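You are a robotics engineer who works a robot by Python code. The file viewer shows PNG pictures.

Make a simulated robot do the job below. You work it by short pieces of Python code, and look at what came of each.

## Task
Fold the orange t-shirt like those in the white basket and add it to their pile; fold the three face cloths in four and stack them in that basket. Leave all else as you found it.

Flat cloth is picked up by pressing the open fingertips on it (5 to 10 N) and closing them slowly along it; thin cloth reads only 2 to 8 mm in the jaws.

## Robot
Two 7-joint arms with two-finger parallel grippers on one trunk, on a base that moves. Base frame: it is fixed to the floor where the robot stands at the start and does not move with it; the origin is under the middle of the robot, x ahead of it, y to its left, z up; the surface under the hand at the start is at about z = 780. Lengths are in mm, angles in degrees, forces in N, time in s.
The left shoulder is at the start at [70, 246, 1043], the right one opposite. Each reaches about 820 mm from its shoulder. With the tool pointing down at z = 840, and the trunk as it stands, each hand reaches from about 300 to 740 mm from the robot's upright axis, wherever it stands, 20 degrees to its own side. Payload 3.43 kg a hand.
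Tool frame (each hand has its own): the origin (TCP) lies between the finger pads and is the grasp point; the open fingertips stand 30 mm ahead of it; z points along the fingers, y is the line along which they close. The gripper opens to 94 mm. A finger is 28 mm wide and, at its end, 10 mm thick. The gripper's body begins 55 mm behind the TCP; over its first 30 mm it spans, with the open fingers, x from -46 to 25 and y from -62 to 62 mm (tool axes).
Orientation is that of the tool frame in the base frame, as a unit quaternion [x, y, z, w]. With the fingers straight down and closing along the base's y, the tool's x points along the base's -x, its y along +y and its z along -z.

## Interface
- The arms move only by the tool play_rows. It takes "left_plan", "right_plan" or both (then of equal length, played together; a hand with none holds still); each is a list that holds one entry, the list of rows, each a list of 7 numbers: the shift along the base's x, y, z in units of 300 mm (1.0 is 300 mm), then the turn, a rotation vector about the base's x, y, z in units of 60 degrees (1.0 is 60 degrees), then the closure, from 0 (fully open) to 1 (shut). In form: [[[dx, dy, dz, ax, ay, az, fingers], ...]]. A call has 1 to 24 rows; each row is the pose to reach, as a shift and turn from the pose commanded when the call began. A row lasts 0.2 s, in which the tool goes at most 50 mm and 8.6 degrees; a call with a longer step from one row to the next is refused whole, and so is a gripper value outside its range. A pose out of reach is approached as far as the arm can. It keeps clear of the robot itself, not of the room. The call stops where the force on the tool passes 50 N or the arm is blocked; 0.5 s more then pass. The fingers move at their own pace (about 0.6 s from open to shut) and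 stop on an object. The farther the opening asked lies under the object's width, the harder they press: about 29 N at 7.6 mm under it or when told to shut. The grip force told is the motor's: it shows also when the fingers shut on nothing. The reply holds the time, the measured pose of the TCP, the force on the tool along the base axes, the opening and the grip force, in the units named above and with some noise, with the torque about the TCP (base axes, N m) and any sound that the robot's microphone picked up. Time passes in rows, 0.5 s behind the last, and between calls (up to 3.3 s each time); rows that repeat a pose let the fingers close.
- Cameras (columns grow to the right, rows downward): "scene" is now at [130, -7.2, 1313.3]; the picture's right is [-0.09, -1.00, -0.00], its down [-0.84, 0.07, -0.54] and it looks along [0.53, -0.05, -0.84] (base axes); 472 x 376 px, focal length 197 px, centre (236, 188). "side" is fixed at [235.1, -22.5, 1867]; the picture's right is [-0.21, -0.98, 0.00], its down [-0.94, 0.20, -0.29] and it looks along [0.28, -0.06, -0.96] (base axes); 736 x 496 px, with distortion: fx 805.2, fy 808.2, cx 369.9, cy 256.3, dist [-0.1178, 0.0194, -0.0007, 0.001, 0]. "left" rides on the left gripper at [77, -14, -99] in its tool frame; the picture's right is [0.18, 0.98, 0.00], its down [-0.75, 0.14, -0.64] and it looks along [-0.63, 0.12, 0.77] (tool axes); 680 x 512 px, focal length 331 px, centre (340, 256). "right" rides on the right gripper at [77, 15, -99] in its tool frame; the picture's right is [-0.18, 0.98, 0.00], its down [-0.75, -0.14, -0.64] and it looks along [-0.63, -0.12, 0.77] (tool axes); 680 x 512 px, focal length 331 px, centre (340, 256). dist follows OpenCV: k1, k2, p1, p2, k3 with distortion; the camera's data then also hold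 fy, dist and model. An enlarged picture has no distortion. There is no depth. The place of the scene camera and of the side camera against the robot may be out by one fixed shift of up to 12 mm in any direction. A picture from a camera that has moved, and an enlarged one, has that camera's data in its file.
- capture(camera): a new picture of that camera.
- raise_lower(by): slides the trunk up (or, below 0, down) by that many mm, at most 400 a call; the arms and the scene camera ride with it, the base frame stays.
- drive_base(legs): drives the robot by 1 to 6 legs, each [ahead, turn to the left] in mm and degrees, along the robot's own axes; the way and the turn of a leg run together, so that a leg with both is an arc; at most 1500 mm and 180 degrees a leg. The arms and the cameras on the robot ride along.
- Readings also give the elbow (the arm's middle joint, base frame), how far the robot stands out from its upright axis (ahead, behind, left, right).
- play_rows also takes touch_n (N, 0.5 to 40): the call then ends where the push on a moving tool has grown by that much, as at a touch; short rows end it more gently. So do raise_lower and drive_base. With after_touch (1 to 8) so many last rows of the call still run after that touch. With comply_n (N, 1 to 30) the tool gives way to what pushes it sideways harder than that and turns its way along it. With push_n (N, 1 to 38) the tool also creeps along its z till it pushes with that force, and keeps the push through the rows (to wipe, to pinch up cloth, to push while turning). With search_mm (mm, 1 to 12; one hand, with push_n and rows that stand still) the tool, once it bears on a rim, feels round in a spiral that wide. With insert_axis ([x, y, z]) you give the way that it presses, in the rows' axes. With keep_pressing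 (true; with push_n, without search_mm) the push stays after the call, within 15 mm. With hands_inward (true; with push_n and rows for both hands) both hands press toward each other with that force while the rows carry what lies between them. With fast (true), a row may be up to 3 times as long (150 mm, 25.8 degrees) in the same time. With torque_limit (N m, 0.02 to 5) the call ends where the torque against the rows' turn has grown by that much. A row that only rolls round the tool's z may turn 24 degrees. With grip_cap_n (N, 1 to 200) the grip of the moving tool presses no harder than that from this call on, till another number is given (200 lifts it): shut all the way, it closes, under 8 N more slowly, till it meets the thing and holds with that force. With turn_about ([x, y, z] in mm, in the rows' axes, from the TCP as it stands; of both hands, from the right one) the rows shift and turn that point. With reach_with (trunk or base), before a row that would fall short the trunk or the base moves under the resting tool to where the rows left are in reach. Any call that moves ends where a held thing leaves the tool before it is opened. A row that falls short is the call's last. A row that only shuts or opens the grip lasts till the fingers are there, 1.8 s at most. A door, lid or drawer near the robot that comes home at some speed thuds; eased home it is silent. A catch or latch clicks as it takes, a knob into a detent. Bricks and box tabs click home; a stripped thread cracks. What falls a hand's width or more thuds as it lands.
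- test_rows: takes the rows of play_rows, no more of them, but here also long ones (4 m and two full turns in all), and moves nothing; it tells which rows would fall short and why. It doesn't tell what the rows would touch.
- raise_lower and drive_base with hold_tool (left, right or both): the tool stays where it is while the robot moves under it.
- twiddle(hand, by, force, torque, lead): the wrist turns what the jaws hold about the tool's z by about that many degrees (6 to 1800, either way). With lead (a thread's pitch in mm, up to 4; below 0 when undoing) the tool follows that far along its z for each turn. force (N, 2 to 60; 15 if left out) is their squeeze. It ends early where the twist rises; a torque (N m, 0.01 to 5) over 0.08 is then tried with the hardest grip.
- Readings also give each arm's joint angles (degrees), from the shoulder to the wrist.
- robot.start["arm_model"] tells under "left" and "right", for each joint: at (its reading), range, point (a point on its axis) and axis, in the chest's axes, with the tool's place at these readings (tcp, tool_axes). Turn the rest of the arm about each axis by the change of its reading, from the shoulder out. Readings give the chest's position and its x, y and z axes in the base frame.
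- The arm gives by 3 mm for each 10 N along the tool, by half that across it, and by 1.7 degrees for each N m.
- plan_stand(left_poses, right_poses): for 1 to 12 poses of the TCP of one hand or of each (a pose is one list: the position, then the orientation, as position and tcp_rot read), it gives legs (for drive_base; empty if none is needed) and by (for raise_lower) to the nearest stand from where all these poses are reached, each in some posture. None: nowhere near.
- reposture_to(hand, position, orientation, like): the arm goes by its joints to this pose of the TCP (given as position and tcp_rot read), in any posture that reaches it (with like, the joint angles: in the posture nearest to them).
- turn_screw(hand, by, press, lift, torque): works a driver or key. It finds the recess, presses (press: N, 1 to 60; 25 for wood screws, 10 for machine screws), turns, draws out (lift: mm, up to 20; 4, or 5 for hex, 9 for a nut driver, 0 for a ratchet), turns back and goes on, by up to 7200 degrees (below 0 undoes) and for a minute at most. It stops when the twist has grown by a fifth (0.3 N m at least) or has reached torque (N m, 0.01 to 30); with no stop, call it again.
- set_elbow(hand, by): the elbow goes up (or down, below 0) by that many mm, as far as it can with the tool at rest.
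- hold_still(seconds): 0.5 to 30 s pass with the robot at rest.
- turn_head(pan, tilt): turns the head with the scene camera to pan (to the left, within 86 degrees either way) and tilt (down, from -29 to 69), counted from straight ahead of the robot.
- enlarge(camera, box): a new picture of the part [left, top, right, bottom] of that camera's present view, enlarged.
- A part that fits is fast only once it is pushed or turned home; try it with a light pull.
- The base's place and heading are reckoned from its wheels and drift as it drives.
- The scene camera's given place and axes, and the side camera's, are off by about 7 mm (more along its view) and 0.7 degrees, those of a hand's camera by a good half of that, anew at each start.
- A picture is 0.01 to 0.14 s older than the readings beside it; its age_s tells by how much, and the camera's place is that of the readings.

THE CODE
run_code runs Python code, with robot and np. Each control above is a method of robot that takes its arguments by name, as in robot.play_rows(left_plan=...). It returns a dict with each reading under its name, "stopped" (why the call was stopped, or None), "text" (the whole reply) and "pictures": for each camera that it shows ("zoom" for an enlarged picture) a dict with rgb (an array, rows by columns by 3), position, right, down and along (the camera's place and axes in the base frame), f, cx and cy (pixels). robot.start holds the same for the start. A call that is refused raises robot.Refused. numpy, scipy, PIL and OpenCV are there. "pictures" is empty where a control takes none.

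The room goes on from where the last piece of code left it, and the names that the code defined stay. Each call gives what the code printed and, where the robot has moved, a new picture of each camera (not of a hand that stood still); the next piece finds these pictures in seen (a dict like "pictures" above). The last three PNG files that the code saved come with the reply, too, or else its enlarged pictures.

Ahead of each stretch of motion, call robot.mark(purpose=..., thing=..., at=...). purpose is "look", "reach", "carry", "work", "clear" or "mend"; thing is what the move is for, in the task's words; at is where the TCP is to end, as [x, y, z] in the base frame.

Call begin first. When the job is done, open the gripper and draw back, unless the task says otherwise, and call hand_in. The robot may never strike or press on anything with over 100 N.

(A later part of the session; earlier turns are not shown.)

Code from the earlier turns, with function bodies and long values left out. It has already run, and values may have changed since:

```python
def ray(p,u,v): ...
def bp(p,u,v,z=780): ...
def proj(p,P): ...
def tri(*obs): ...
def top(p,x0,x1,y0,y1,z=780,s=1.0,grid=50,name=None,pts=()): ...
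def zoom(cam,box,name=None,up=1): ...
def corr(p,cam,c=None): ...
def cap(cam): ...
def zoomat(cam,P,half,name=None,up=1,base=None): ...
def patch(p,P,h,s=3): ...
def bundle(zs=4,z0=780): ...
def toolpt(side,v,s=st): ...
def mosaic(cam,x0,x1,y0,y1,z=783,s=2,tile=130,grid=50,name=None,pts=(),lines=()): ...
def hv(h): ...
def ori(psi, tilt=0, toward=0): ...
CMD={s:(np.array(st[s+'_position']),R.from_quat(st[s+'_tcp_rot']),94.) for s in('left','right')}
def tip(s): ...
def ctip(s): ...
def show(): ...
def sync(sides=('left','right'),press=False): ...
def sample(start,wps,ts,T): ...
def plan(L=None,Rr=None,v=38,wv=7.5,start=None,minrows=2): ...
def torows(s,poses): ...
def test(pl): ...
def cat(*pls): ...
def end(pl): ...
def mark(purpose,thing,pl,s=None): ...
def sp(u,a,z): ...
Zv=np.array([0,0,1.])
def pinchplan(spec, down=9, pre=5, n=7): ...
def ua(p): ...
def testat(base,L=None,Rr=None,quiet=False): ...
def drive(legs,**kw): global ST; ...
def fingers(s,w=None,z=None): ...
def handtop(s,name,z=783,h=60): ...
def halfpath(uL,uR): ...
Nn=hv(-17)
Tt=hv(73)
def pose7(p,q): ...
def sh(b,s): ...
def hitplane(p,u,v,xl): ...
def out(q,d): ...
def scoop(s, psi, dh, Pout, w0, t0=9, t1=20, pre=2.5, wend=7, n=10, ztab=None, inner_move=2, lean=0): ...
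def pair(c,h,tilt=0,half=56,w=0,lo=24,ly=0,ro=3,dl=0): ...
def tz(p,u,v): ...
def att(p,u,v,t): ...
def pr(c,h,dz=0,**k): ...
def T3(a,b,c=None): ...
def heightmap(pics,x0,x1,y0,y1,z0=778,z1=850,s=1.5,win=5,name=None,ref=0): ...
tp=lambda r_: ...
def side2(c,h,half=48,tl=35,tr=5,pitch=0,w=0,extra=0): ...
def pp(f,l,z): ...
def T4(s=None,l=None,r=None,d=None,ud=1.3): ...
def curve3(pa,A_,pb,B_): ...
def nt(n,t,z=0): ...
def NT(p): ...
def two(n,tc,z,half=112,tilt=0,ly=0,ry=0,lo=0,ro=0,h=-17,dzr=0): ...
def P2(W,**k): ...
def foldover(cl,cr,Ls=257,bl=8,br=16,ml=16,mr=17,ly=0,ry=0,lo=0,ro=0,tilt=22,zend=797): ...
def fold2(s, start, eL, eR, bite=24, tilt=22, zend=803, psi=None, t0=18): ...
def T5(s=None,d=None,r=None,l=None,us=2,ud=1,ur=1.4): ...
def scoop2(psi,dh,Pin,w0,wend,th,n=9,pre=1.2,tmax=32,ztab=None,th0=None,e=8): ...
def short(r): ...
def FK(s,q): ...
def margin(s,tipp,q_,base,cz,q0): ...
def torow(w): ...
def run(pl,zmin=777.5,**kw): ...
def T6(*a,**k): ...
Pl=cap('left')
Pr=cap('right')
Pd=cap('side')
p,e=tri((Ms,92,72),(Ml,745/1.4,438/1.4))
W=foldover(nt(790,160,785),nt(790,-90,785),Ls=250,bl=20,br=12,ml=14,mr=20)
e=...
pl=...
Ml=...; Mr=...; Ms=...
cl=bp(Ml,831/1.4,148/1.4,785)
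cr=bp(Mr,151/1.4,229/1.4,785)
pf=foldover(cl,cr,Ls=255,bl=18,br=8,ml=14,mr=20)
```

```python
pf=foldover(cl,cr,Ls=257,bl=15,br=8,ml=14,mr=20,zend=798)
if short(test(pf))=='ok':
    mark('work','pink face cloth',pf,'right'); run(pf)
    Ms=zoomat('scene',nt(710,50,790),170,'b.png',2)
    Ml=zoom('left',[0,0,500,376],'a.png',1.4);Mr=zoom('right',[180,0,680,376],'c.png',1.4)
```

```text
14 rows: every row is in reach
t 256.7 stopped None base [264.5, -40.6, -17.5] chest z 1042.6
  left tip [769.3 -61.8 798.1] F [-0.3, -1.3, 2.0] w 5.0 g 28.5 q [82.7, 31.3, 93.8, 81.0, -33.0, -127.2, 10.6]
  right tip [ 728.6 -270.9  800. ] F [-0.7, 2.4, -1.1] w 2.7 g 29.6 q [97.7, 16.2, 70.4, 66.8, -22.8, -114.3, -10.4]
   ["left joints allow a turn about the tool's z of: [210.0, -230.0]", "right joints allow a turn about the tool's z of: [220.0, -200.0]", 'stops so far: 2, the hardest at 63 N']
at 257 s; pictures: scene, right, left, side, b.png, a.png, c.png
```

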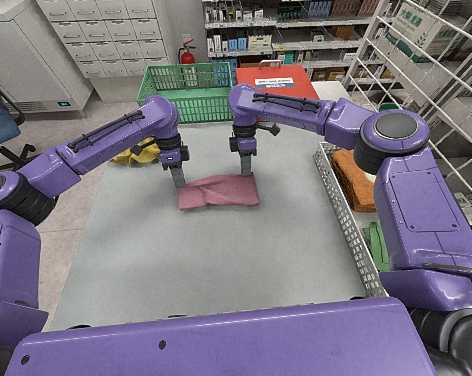

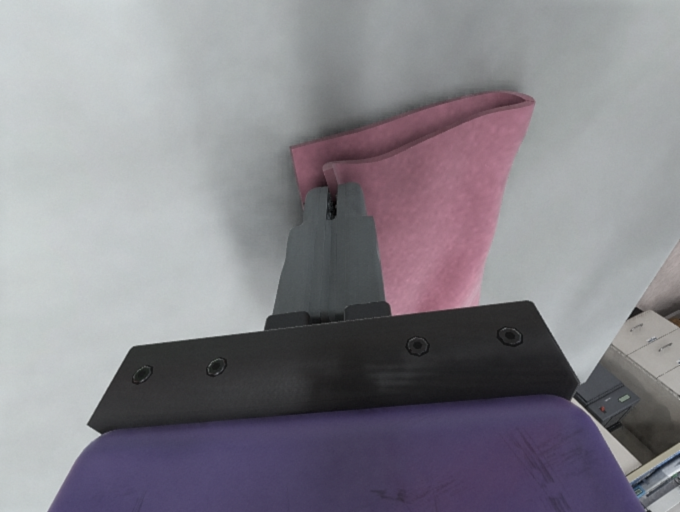

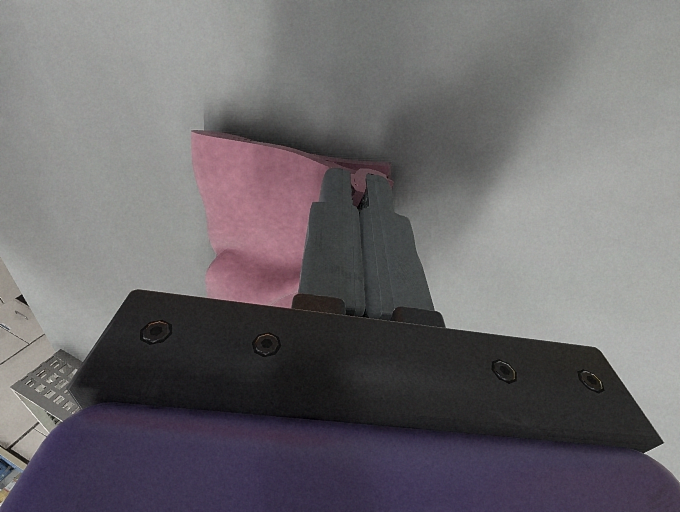

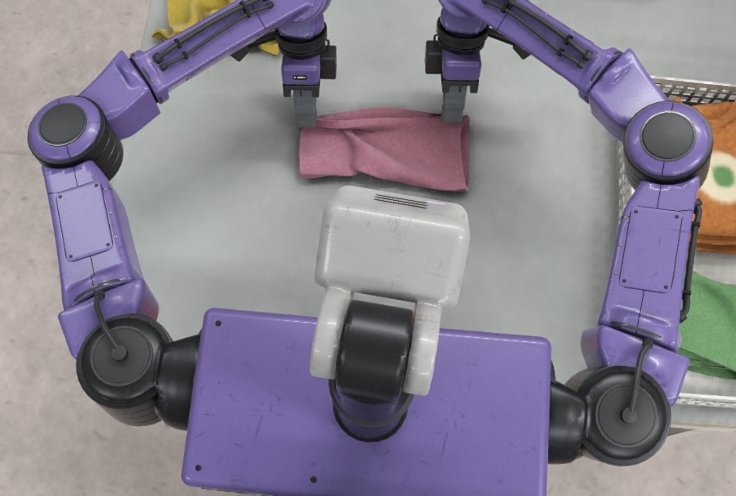

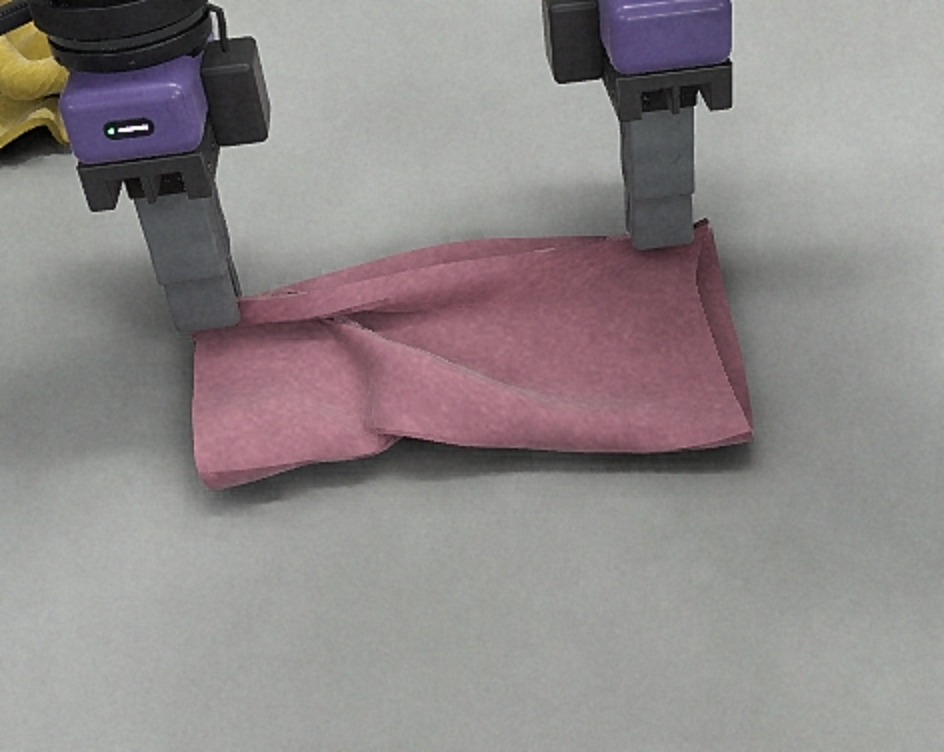

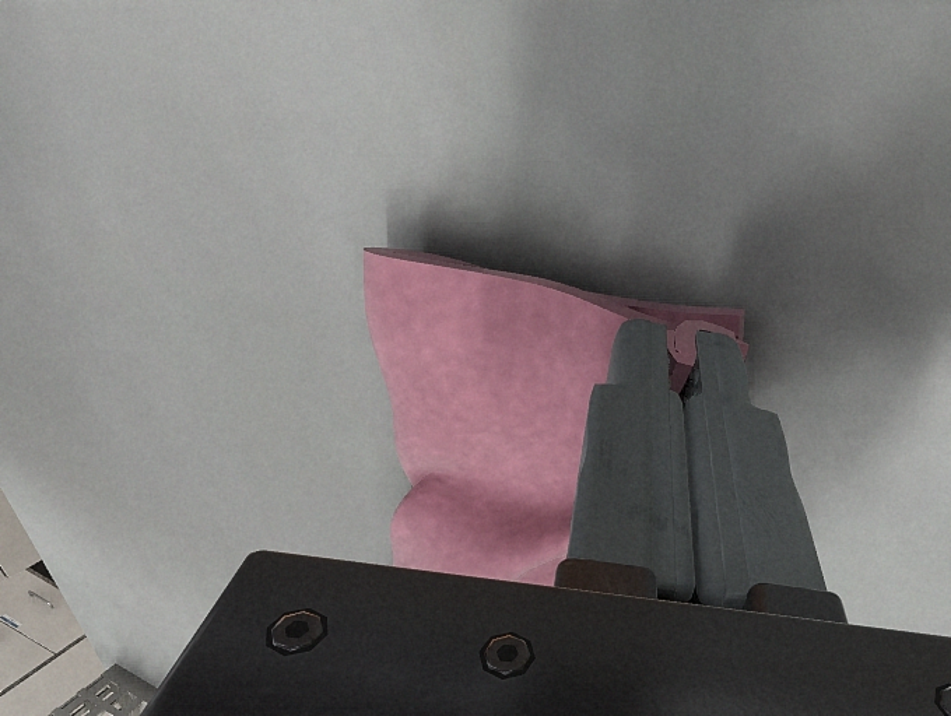

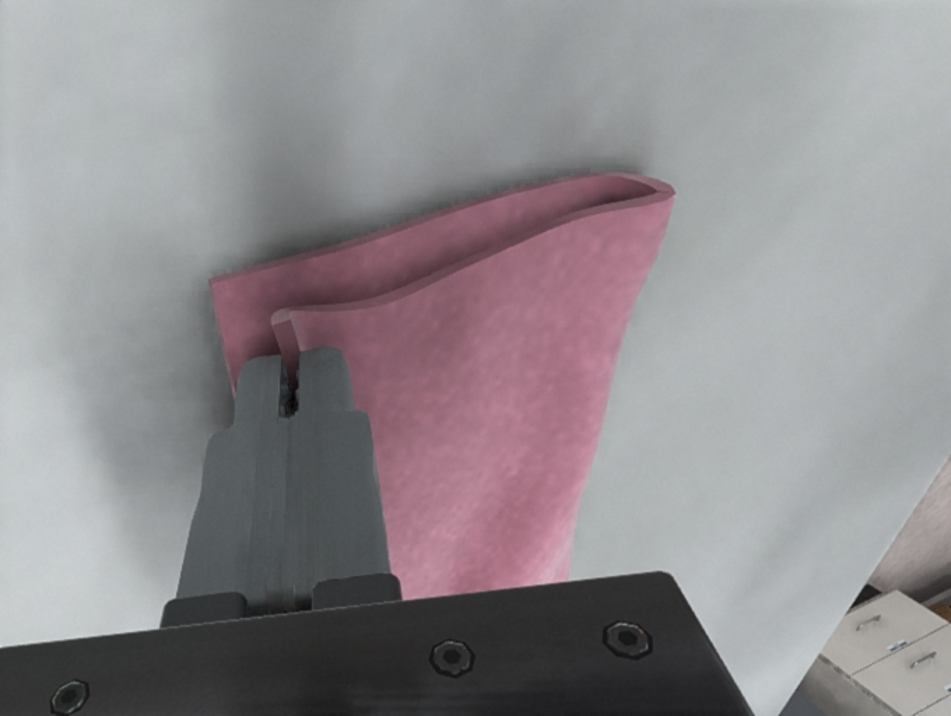

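```python
gl=ctip('left');gr=ctip('right');print(NT(gl),NT(gr))
f=hv(-13)
ql=lambda ti: ori(-103,ti,167); qr=lambda ti: ori(77,ti,167)
print(np.degrees((CMD['left'][1]*ql(22).inv()).magnitude()),np.degrees((CMD['right'][1]*qr(22).inv()).magnitude()))
pl=plan([(gl-8*f+14*Zv-1*Tt,ql(28),0),(gl-24*f+10*Zv-3*Tt,ql(32),0)],[(gr+1*f,qr(22),0),(gr+2*f,qr(22),0)],v=10,wv=4)
if short(test(pl))=='ok':
    mark('work','pink face cloth',pl,'left'); run(pl)
    Ms=zoomat('scene',nt(710,50,790),170,'b.png',2)
    Ml=zoom('left',[130,40,480,300],'a.png',1.4)
```

```text
[754.2 166.2 798. ] [776.  -46.8 798. ]
0.02018919991695874 0.020189199916959135
6 rows: every row is in reach
t 258.5 stopped None base [264.5, -40.6, -17.5] chest z 1043.1
  left tip [746.3 -59.3 807.8] F [0.7, -1.3, 1.4] w 4.8 g 28.9 q [84.5, 29.5, 90.1, 77.2, -19.0, -133.4, 14.2]
  right tip [ 730.8 -271.2  799.7] F [-1.0, 1.7, -1.3] w 2.7 g 28.6 q [97.5, 15.7, 70.4, 65.9, -22.7, -114.5, -10.7]
   ["left joints allow a turn about the tool's z of: [210.0, -220.0]", "right joints allow a turn about the tool's z of: [220.0, -200.0]", 'stops so far: 2, the hardest at 63 N']
at 259 s; pictures: scene, left, side, b.png, a.png
```

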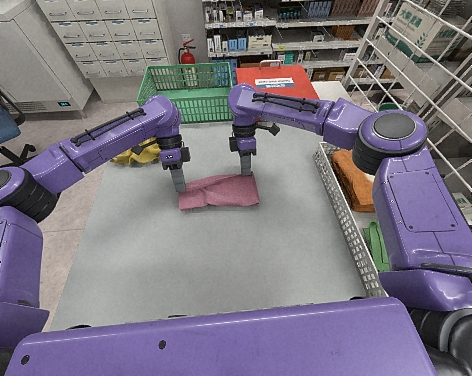

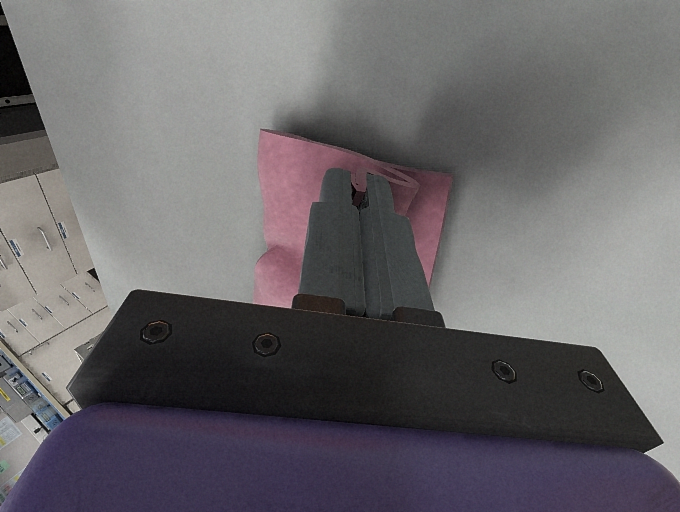

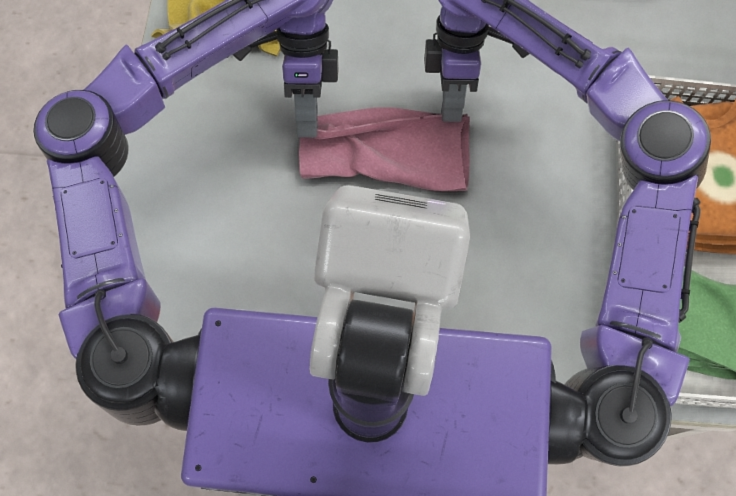

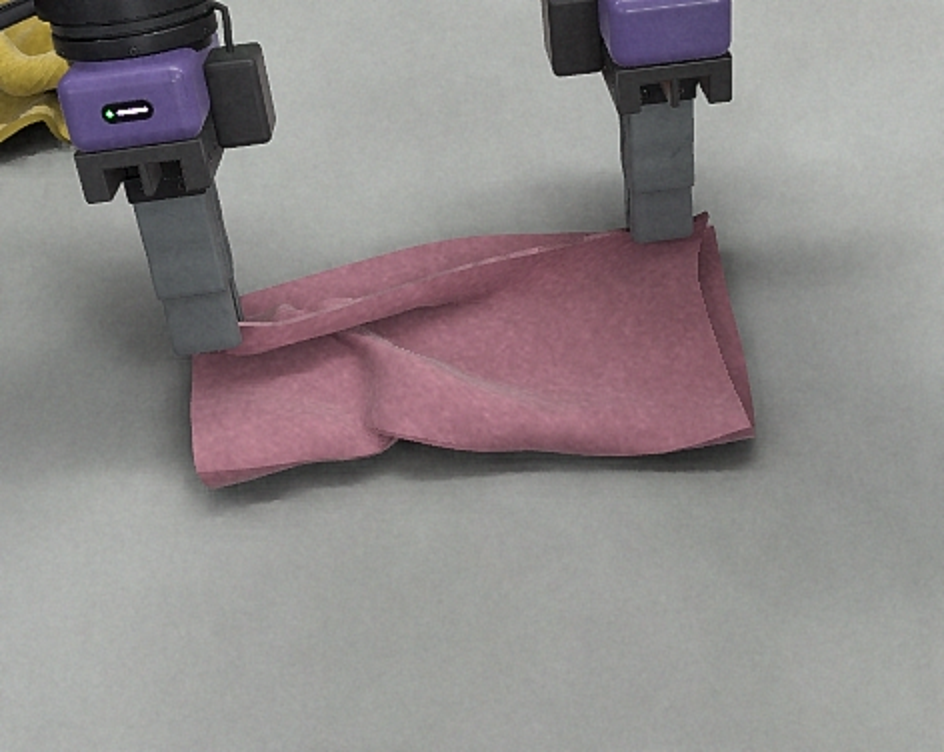

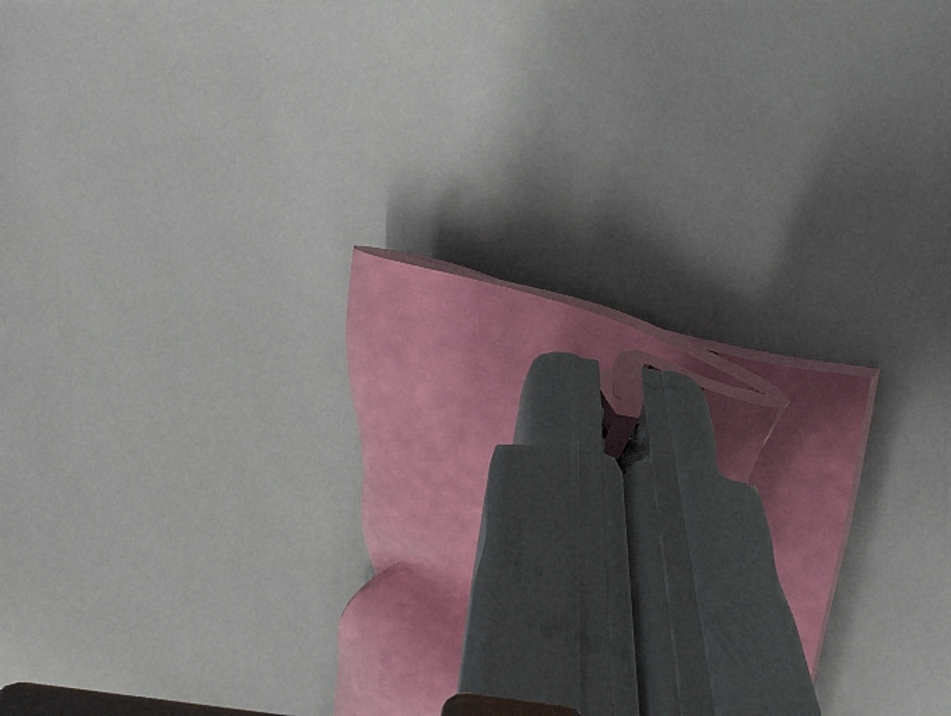

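```python
L=[(nt(700,160,845),ql(24),0),(nt(642,153,868),ql(12),0),(nt(620,150,858),ql(8),0)]
Rr=[(nt(735,-50,845),qr(16),0),(nt(672,-56,884),qr(6),0),(nt(650,-60,886),qr(2),0)]
pl=plan(L,Rr,v=22,wv=6)
if short(test(pl))=='ok':
    mark('mend','pink face cloth',pl,'left'); run(pl)
    Ms=zoomat('scene',nt(700,50,800),170,'b.png',2)
    Ml=zoom('left',[180,0,680,376],'a.png',1.4);Mr=zoom('right',[50,0,550,376],'c.png',1.4)
```

```text
10 rows: every row is in reach
t 261.0 stopped None base [264.5, -40.6, -17.5] chest z 1043.0
  left tip [637.5 -37.8 857.9] F [0.1, -1.6, 0.6] w 4.8 g 29.3 q [90.3, 46.8, 95.6, 124.8, -38.9, -117.3, 32.5]
  right tip [ 604.  -246.7  887.6] F [1.5, 2.1, -0.3] w 2.7 g 29.6 q [117.6, 40.3, 73.7, 120.4, -38.4, -98.4, 10.7]
   ["left joints allow a turn about the tool's z of: [240.0, -230.0]", "right joints allow a turn about the tool's z of: [230.0, -230.0]", 'stops so far: 2, the hardest at 63 N']
at 261 s; pictures: scene, right, left, side, b.png, a.png, c.png
```

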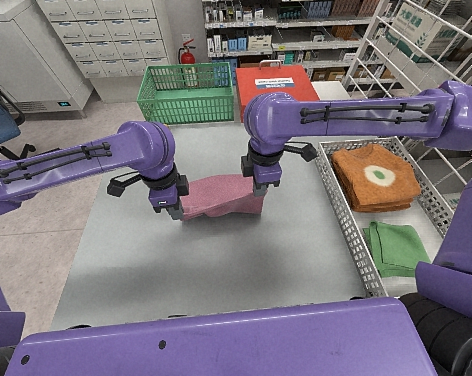

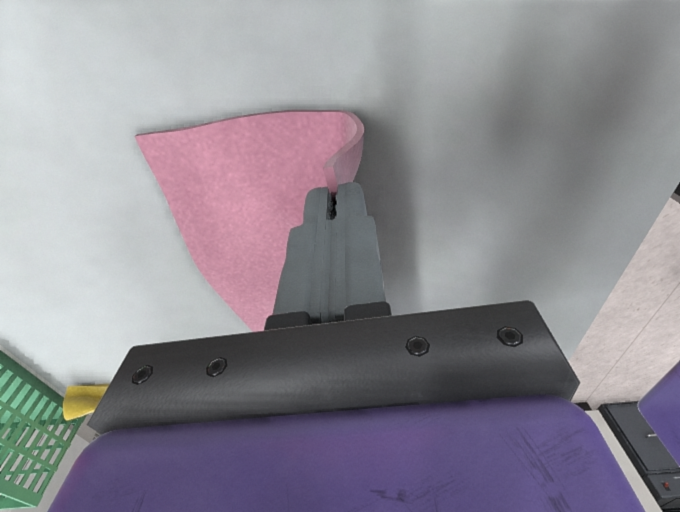

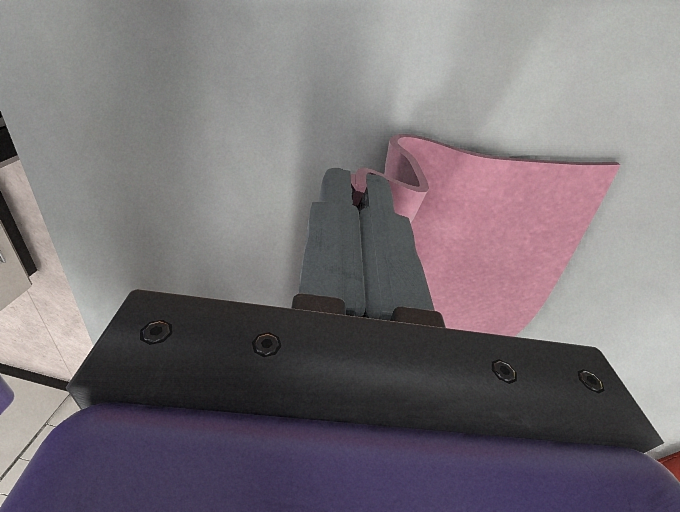

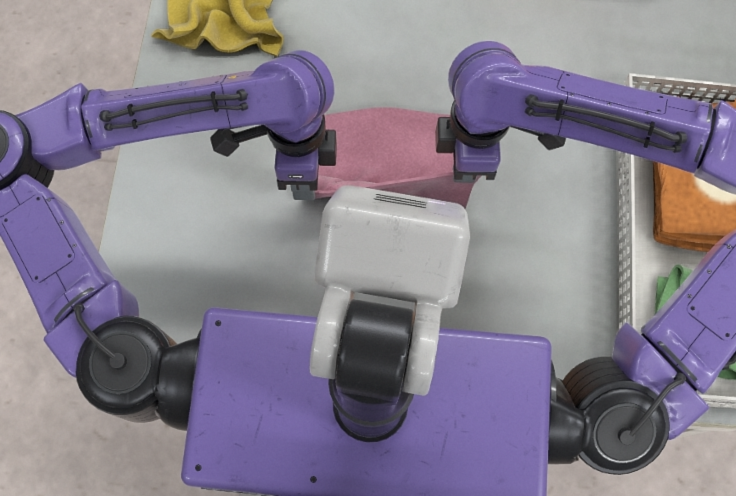

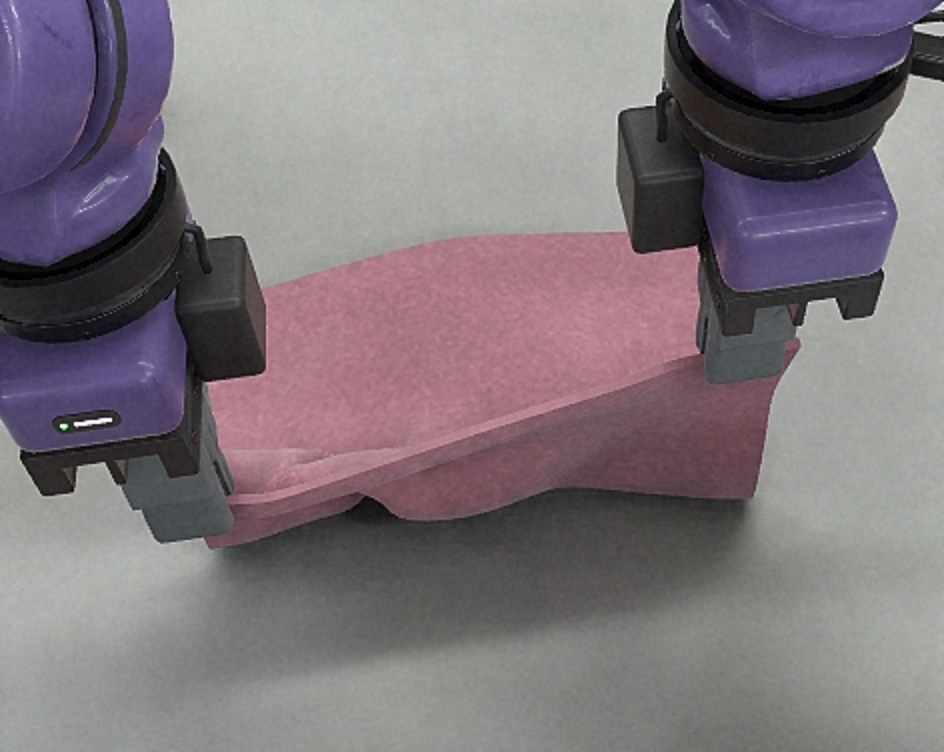

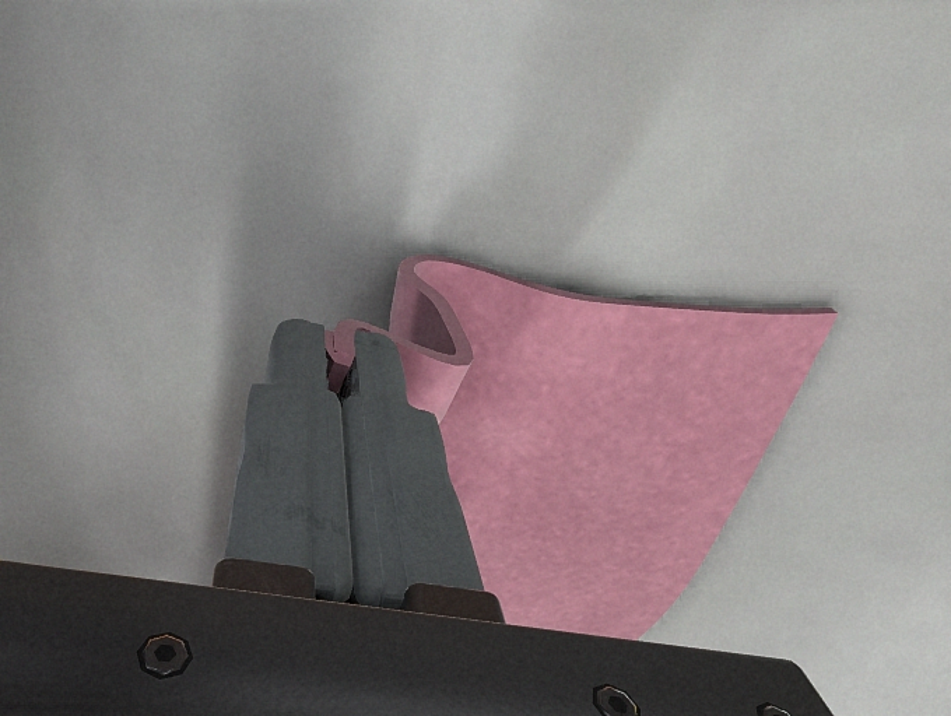

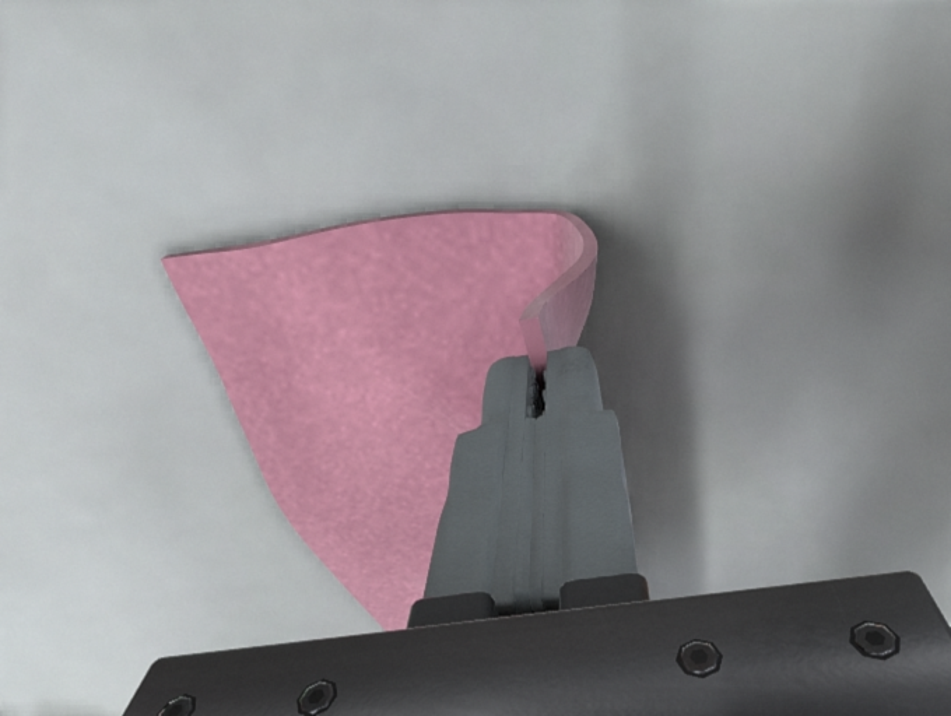

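```python
cl=bp(Ml,836/1.4,314/1.4,785); cr=bp(Mr,163/1.4,259/1.4,785);print(NT(cl),NT(cr))
L=[(nt(660,157,850),ql(14),0),(nt(710,158,805),ql(22),0)]
Rr=[(nt(712,-51,862),qr(13),0),(nt(776,-46,798),qr(22),0)]
pl=plan(L,Rr,v=20,wv=6)
if short(test(pl))=='ok':
    mark('work','pink face cloth',pl,'left'); run(pl)
    Ms=zoomat('scene',nt(700,50,800),170,'b.png',2)
    Ml=zoom('left',[130,40,530,340],'a.png',1.4);Mr=zoom('right',[180,0,680,376],'c.png',1.4)
```

```text
[767.8 186.6 785. ] [785.1 -71.4 785. ]
11 rows: every row is in reach
t 264.0 stopped None base [264.5, -40.6, -17.5] chest z 1043.1
  left tip [725.4 -56.8 805.1] F [0.1, -2.0, 2.0] w 4.8 g 28.9 q [83.4, 36.2, 93.0, 93.4, -33.1, -123.5, 16.1]
  right tip [ 728.4 -269.8  800.2] F [-1.1, 2.4, -1.5] w 2.7 g 28.8 q [98.1, 16.1, 69.9, 67.3, -23.1, -113.4, -10.7]
   ["left joints allow a turn about the tool's z of: [220.0, -230.0]", "right joints allow a turn about the tool's z of: [220.0, -200.0]", 'stops so far: 2, the hardest at 63 N']
at 264 s; pictures: scene, right, left, side, b.png, a.png, c.png
```

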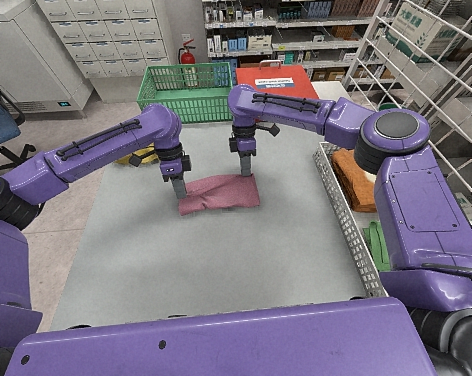

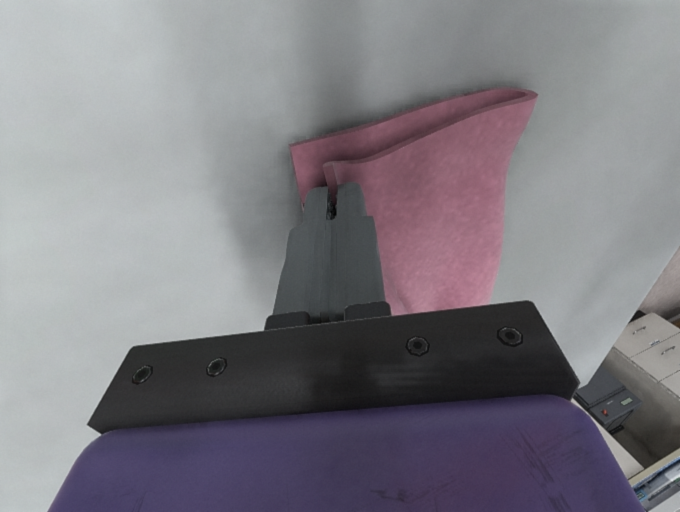

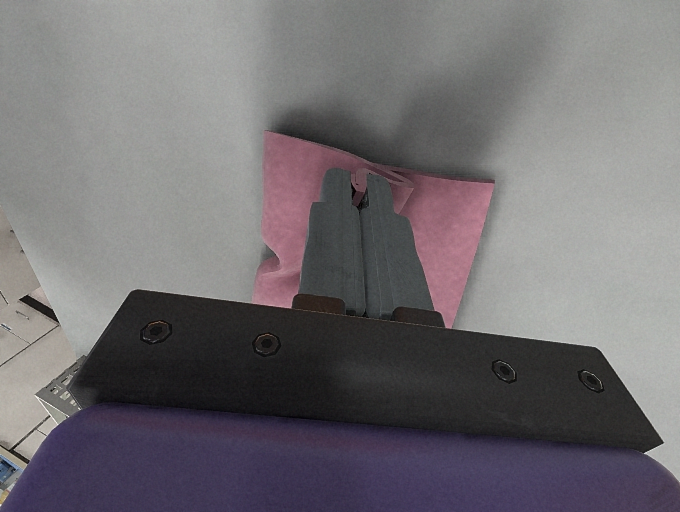

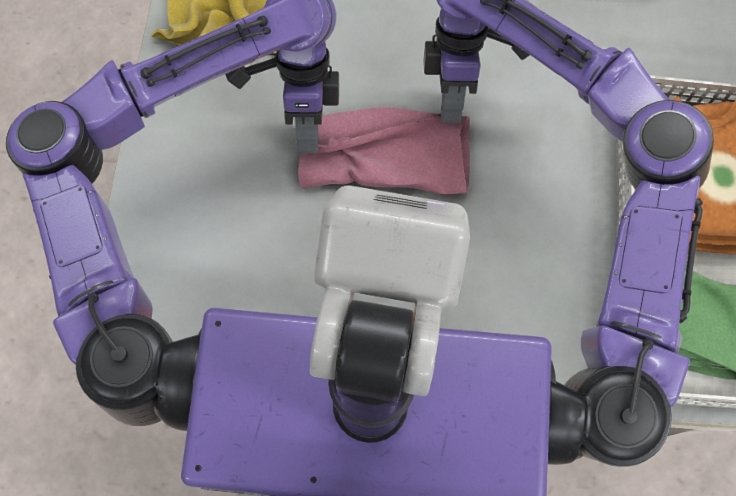

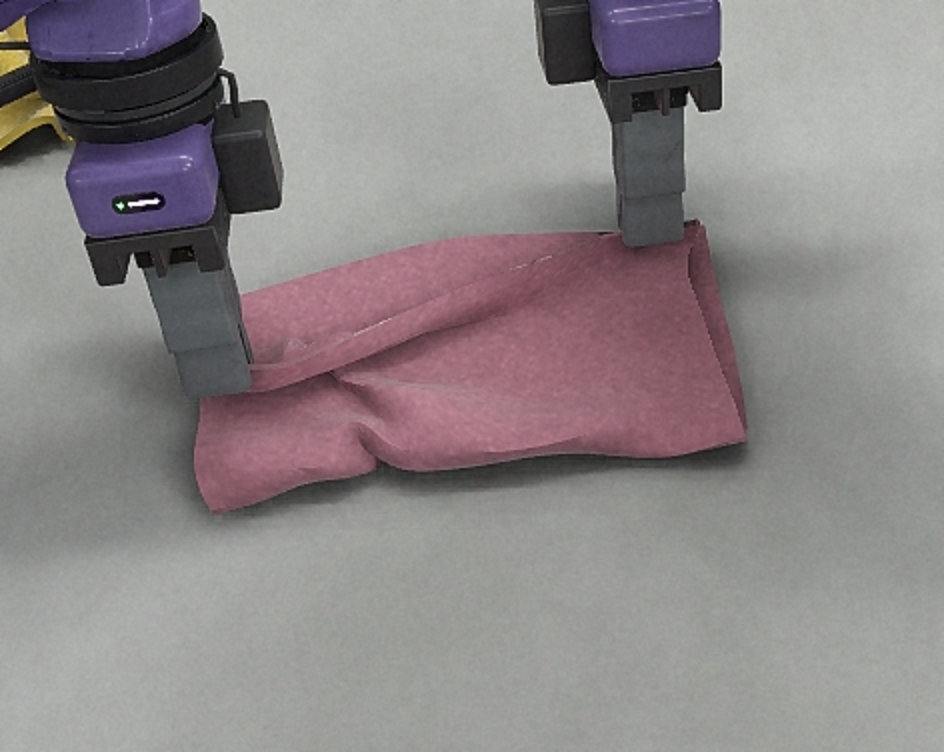

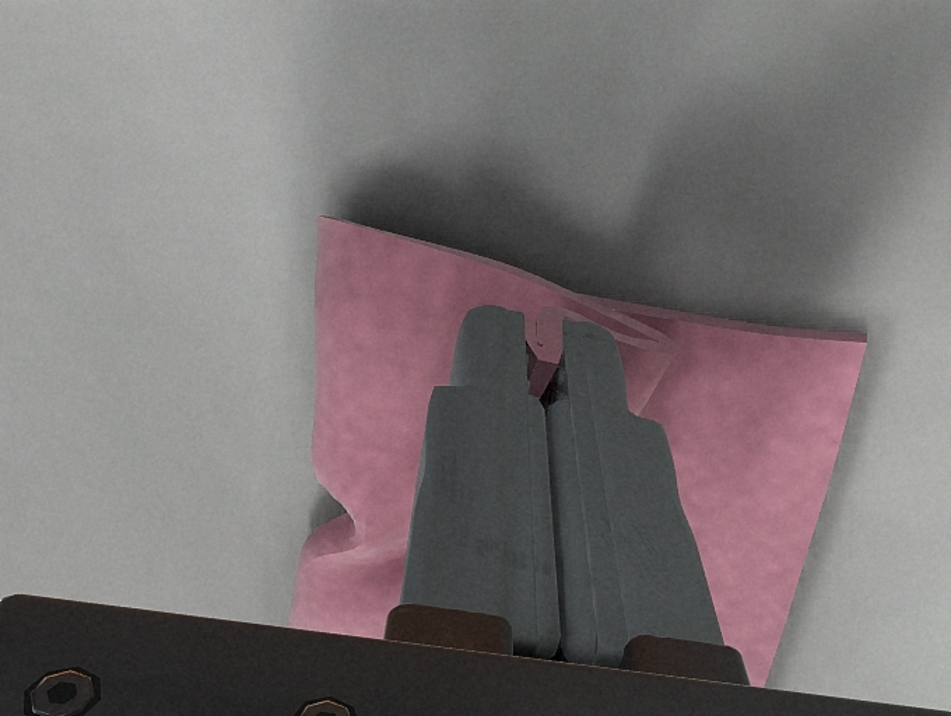

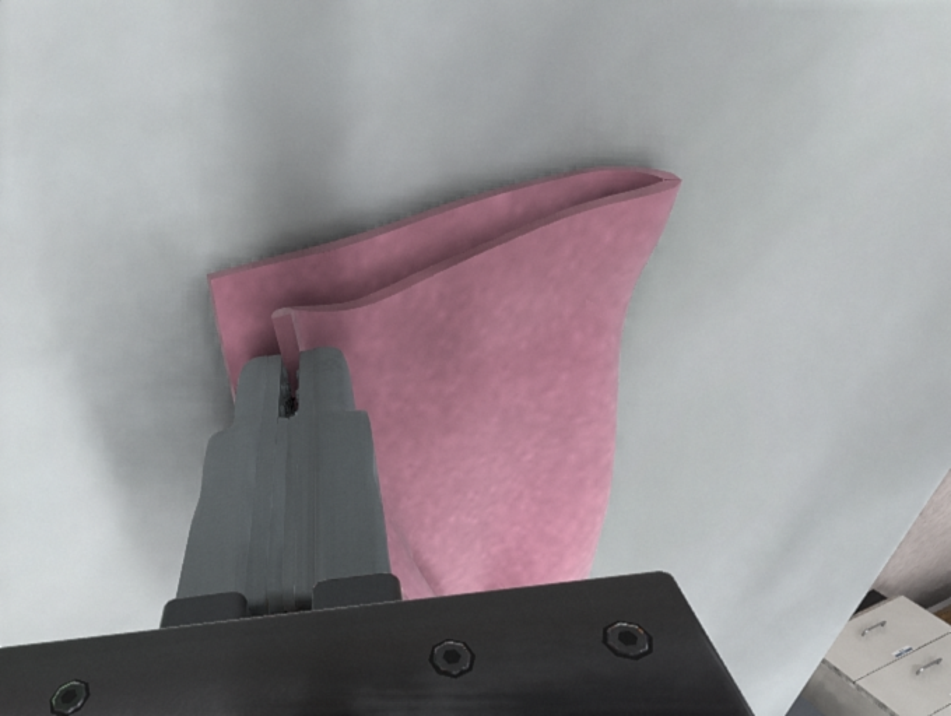

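```python
L=[(nt(710,158,809),ql(14),16),(nt(714,160,822),ql(2),40)]
pl=plan(L,None,v=12,wv=6)
if short(test(pl))=='ok':
    mark('clear','pink face cloth',pl,'left'); run(pl)
    Ms=zoomat('scene',nt(700,50,800),170,'b.png',2)
    Ml=zoom('left',[130,40,530,340],'a.png',1.4);Md=zoomat('side',nt(700,50,800),130,'c.png',1.3)
```

```text
6 rows: every row is in reach
t 265.9 stopped None base [264.5, -40.6, -17.5] chest z 1042.3
  left tip [730.2 -55.7 822.2] F [0.8, 0.3, -0.7] w 40.5 g 0.1 q [83.1, 42.8, 97.5, 110.7, -52.8, -116.7, 20.9]
  right tip [ 729.  -270.5  799.5] F [-0.9, 0.3, -1.7] w 2.7 g 29.0 q [98.1, 15.9, 69.7, 66.7, -22.5, -113.9, -10.8]
   ["left joints allow a turn about the tool's z of: [220.0, -240.0]", 'stops so far: 2, the hardest at 63 N']
at 267 s; pictures: scene, left, side, b.png, a.png, c.png
```

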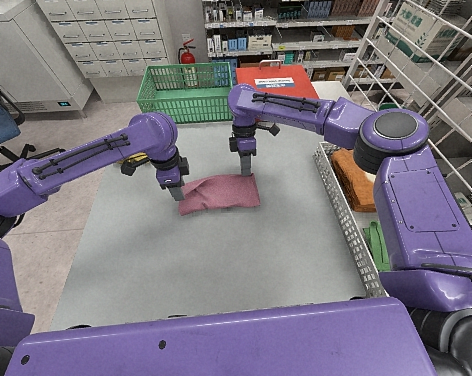

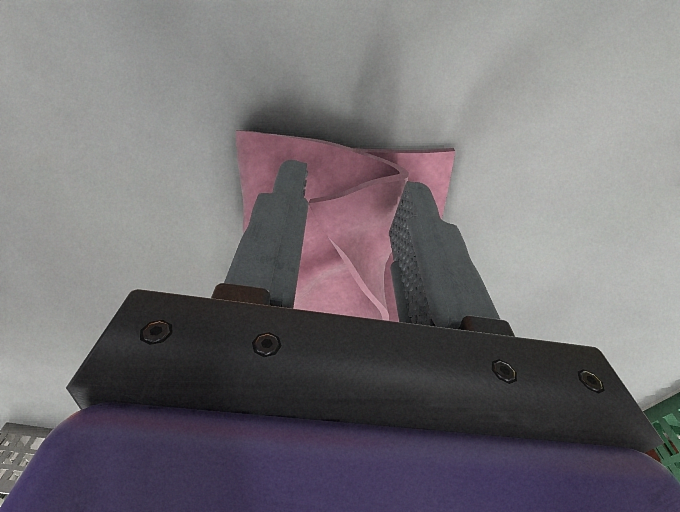

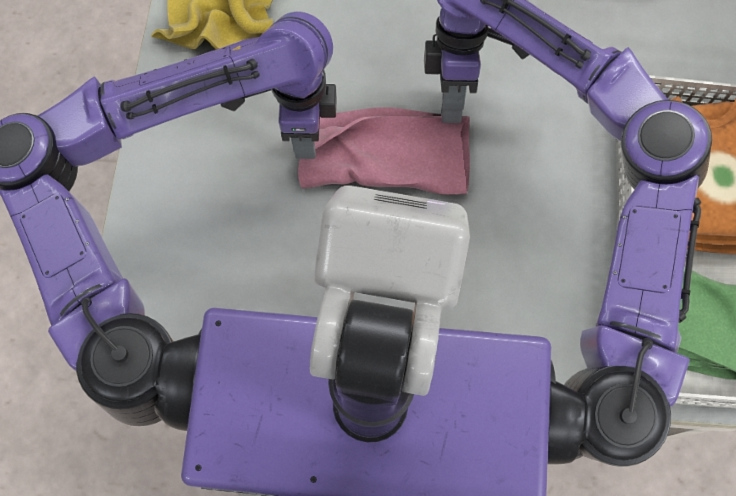

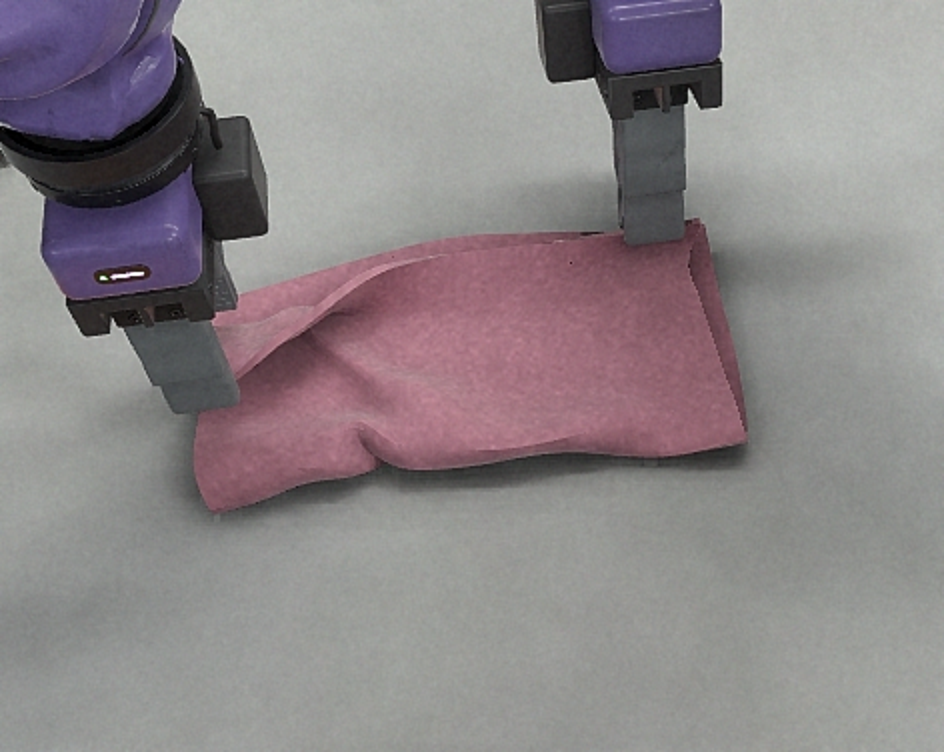

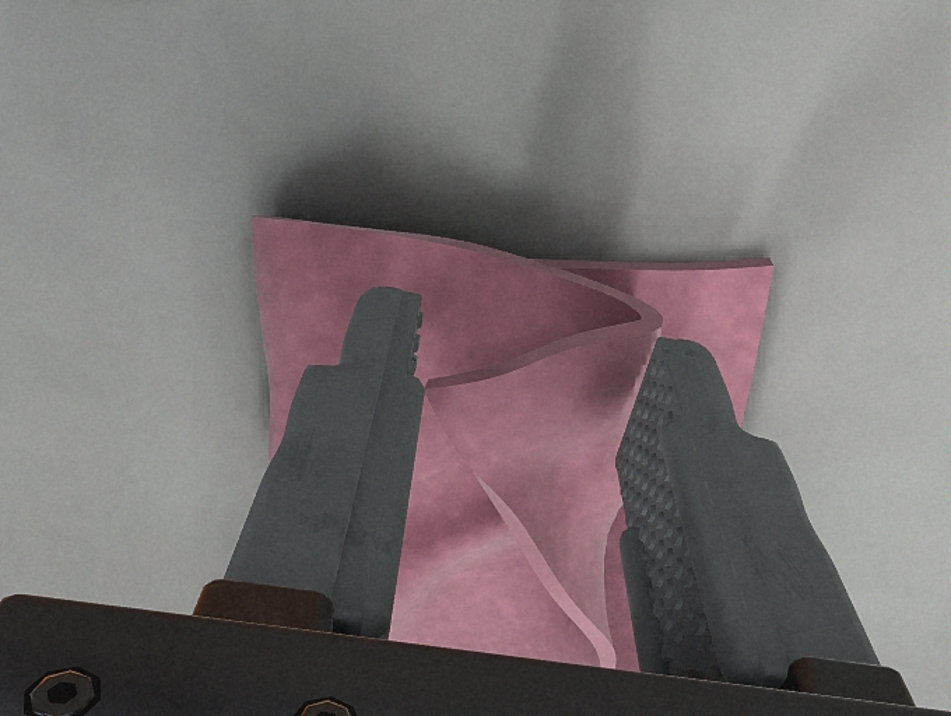

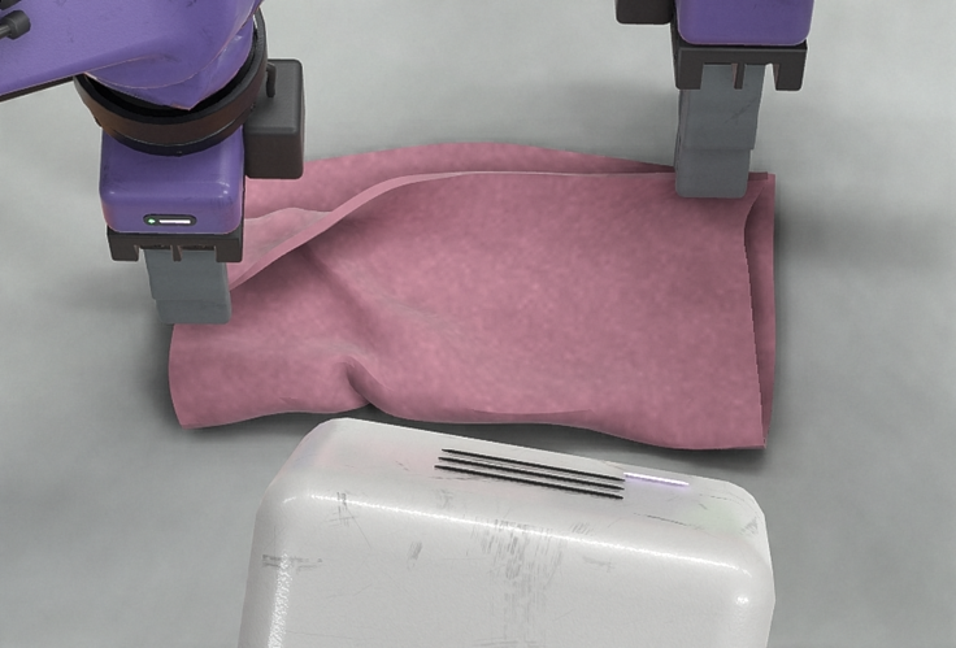

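```python
L=[(nt(720,158,816),ql(-8),56),(nt(763,166,818),ql(-8),56),(nt(780,170,805),ql(-8),56)]
pl=plan(L,None,v=13,wv=6)
pl2=plan([(nt(776,170,790),ql(-8),56)],None,v=4,start=end(pl))
if short(test(cat(pl,pl2)))=='ok':
    mark('mend','pink face cloth',pl,'left'); run(pl); run(pl2,touch_n=7)
    Ms=zoomat('scene',nt(700,50,800),170,'b.png',2)
    Ml=zoom('left',[80,40,480,340],'a.png',1.4);Md=zoomat('side',nt(700,50,800),130,'c.png',1.3)
```

```text
15 rows: every row is in reach
t 272.8 stopped None base [264.5, -40.6, -17.5] chest z 1042.8
  left tip [796.2 -65.9 804.4] F [0.1, 0.5, -0.3] w 55.5 g 0.1 q [78.5, 41.1, 100.0, 104.5, -69.0, -110.9, 12.4]
  right tip [ 729.  -270.5  799.4] F [-1.3, 0.5, -1.2] w 2.7 g 29.1 q [98.0, 15.8, 69.7, 66.7, -22.6, -113.8, -10.8]
   ["left joints allow a turn about the tool's z of: [190.0, -170.0]", 'stops so far: 2, the hardest at 63 N']
t 274.3 stopped None base [264.5, -40.6, -17.5] chest z 1042.9
  left tip [793.  -64.3 791.8] F [3.1, -0.9, 3.7] w 55.0 g 0.1 q [77.3, 41.6, 99.3, 105.2, -71.2, -109.1, 11.9]
  right tip [ 728.9 -270.6  799.6] F [-1.3, 0.6, -1.4] w 2.7 g 29.4 q [98.0, 15.9, 69.7, 66.7, -22.6, -113.8, -10.8]
   ["left joints allow a turn about the tool's z of: [190.0, -160.0]", 'stops so far: 2, the hardest at 63 N']
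at 274 s; pictures: scene, left, side, b.png, a.png, c.png
```

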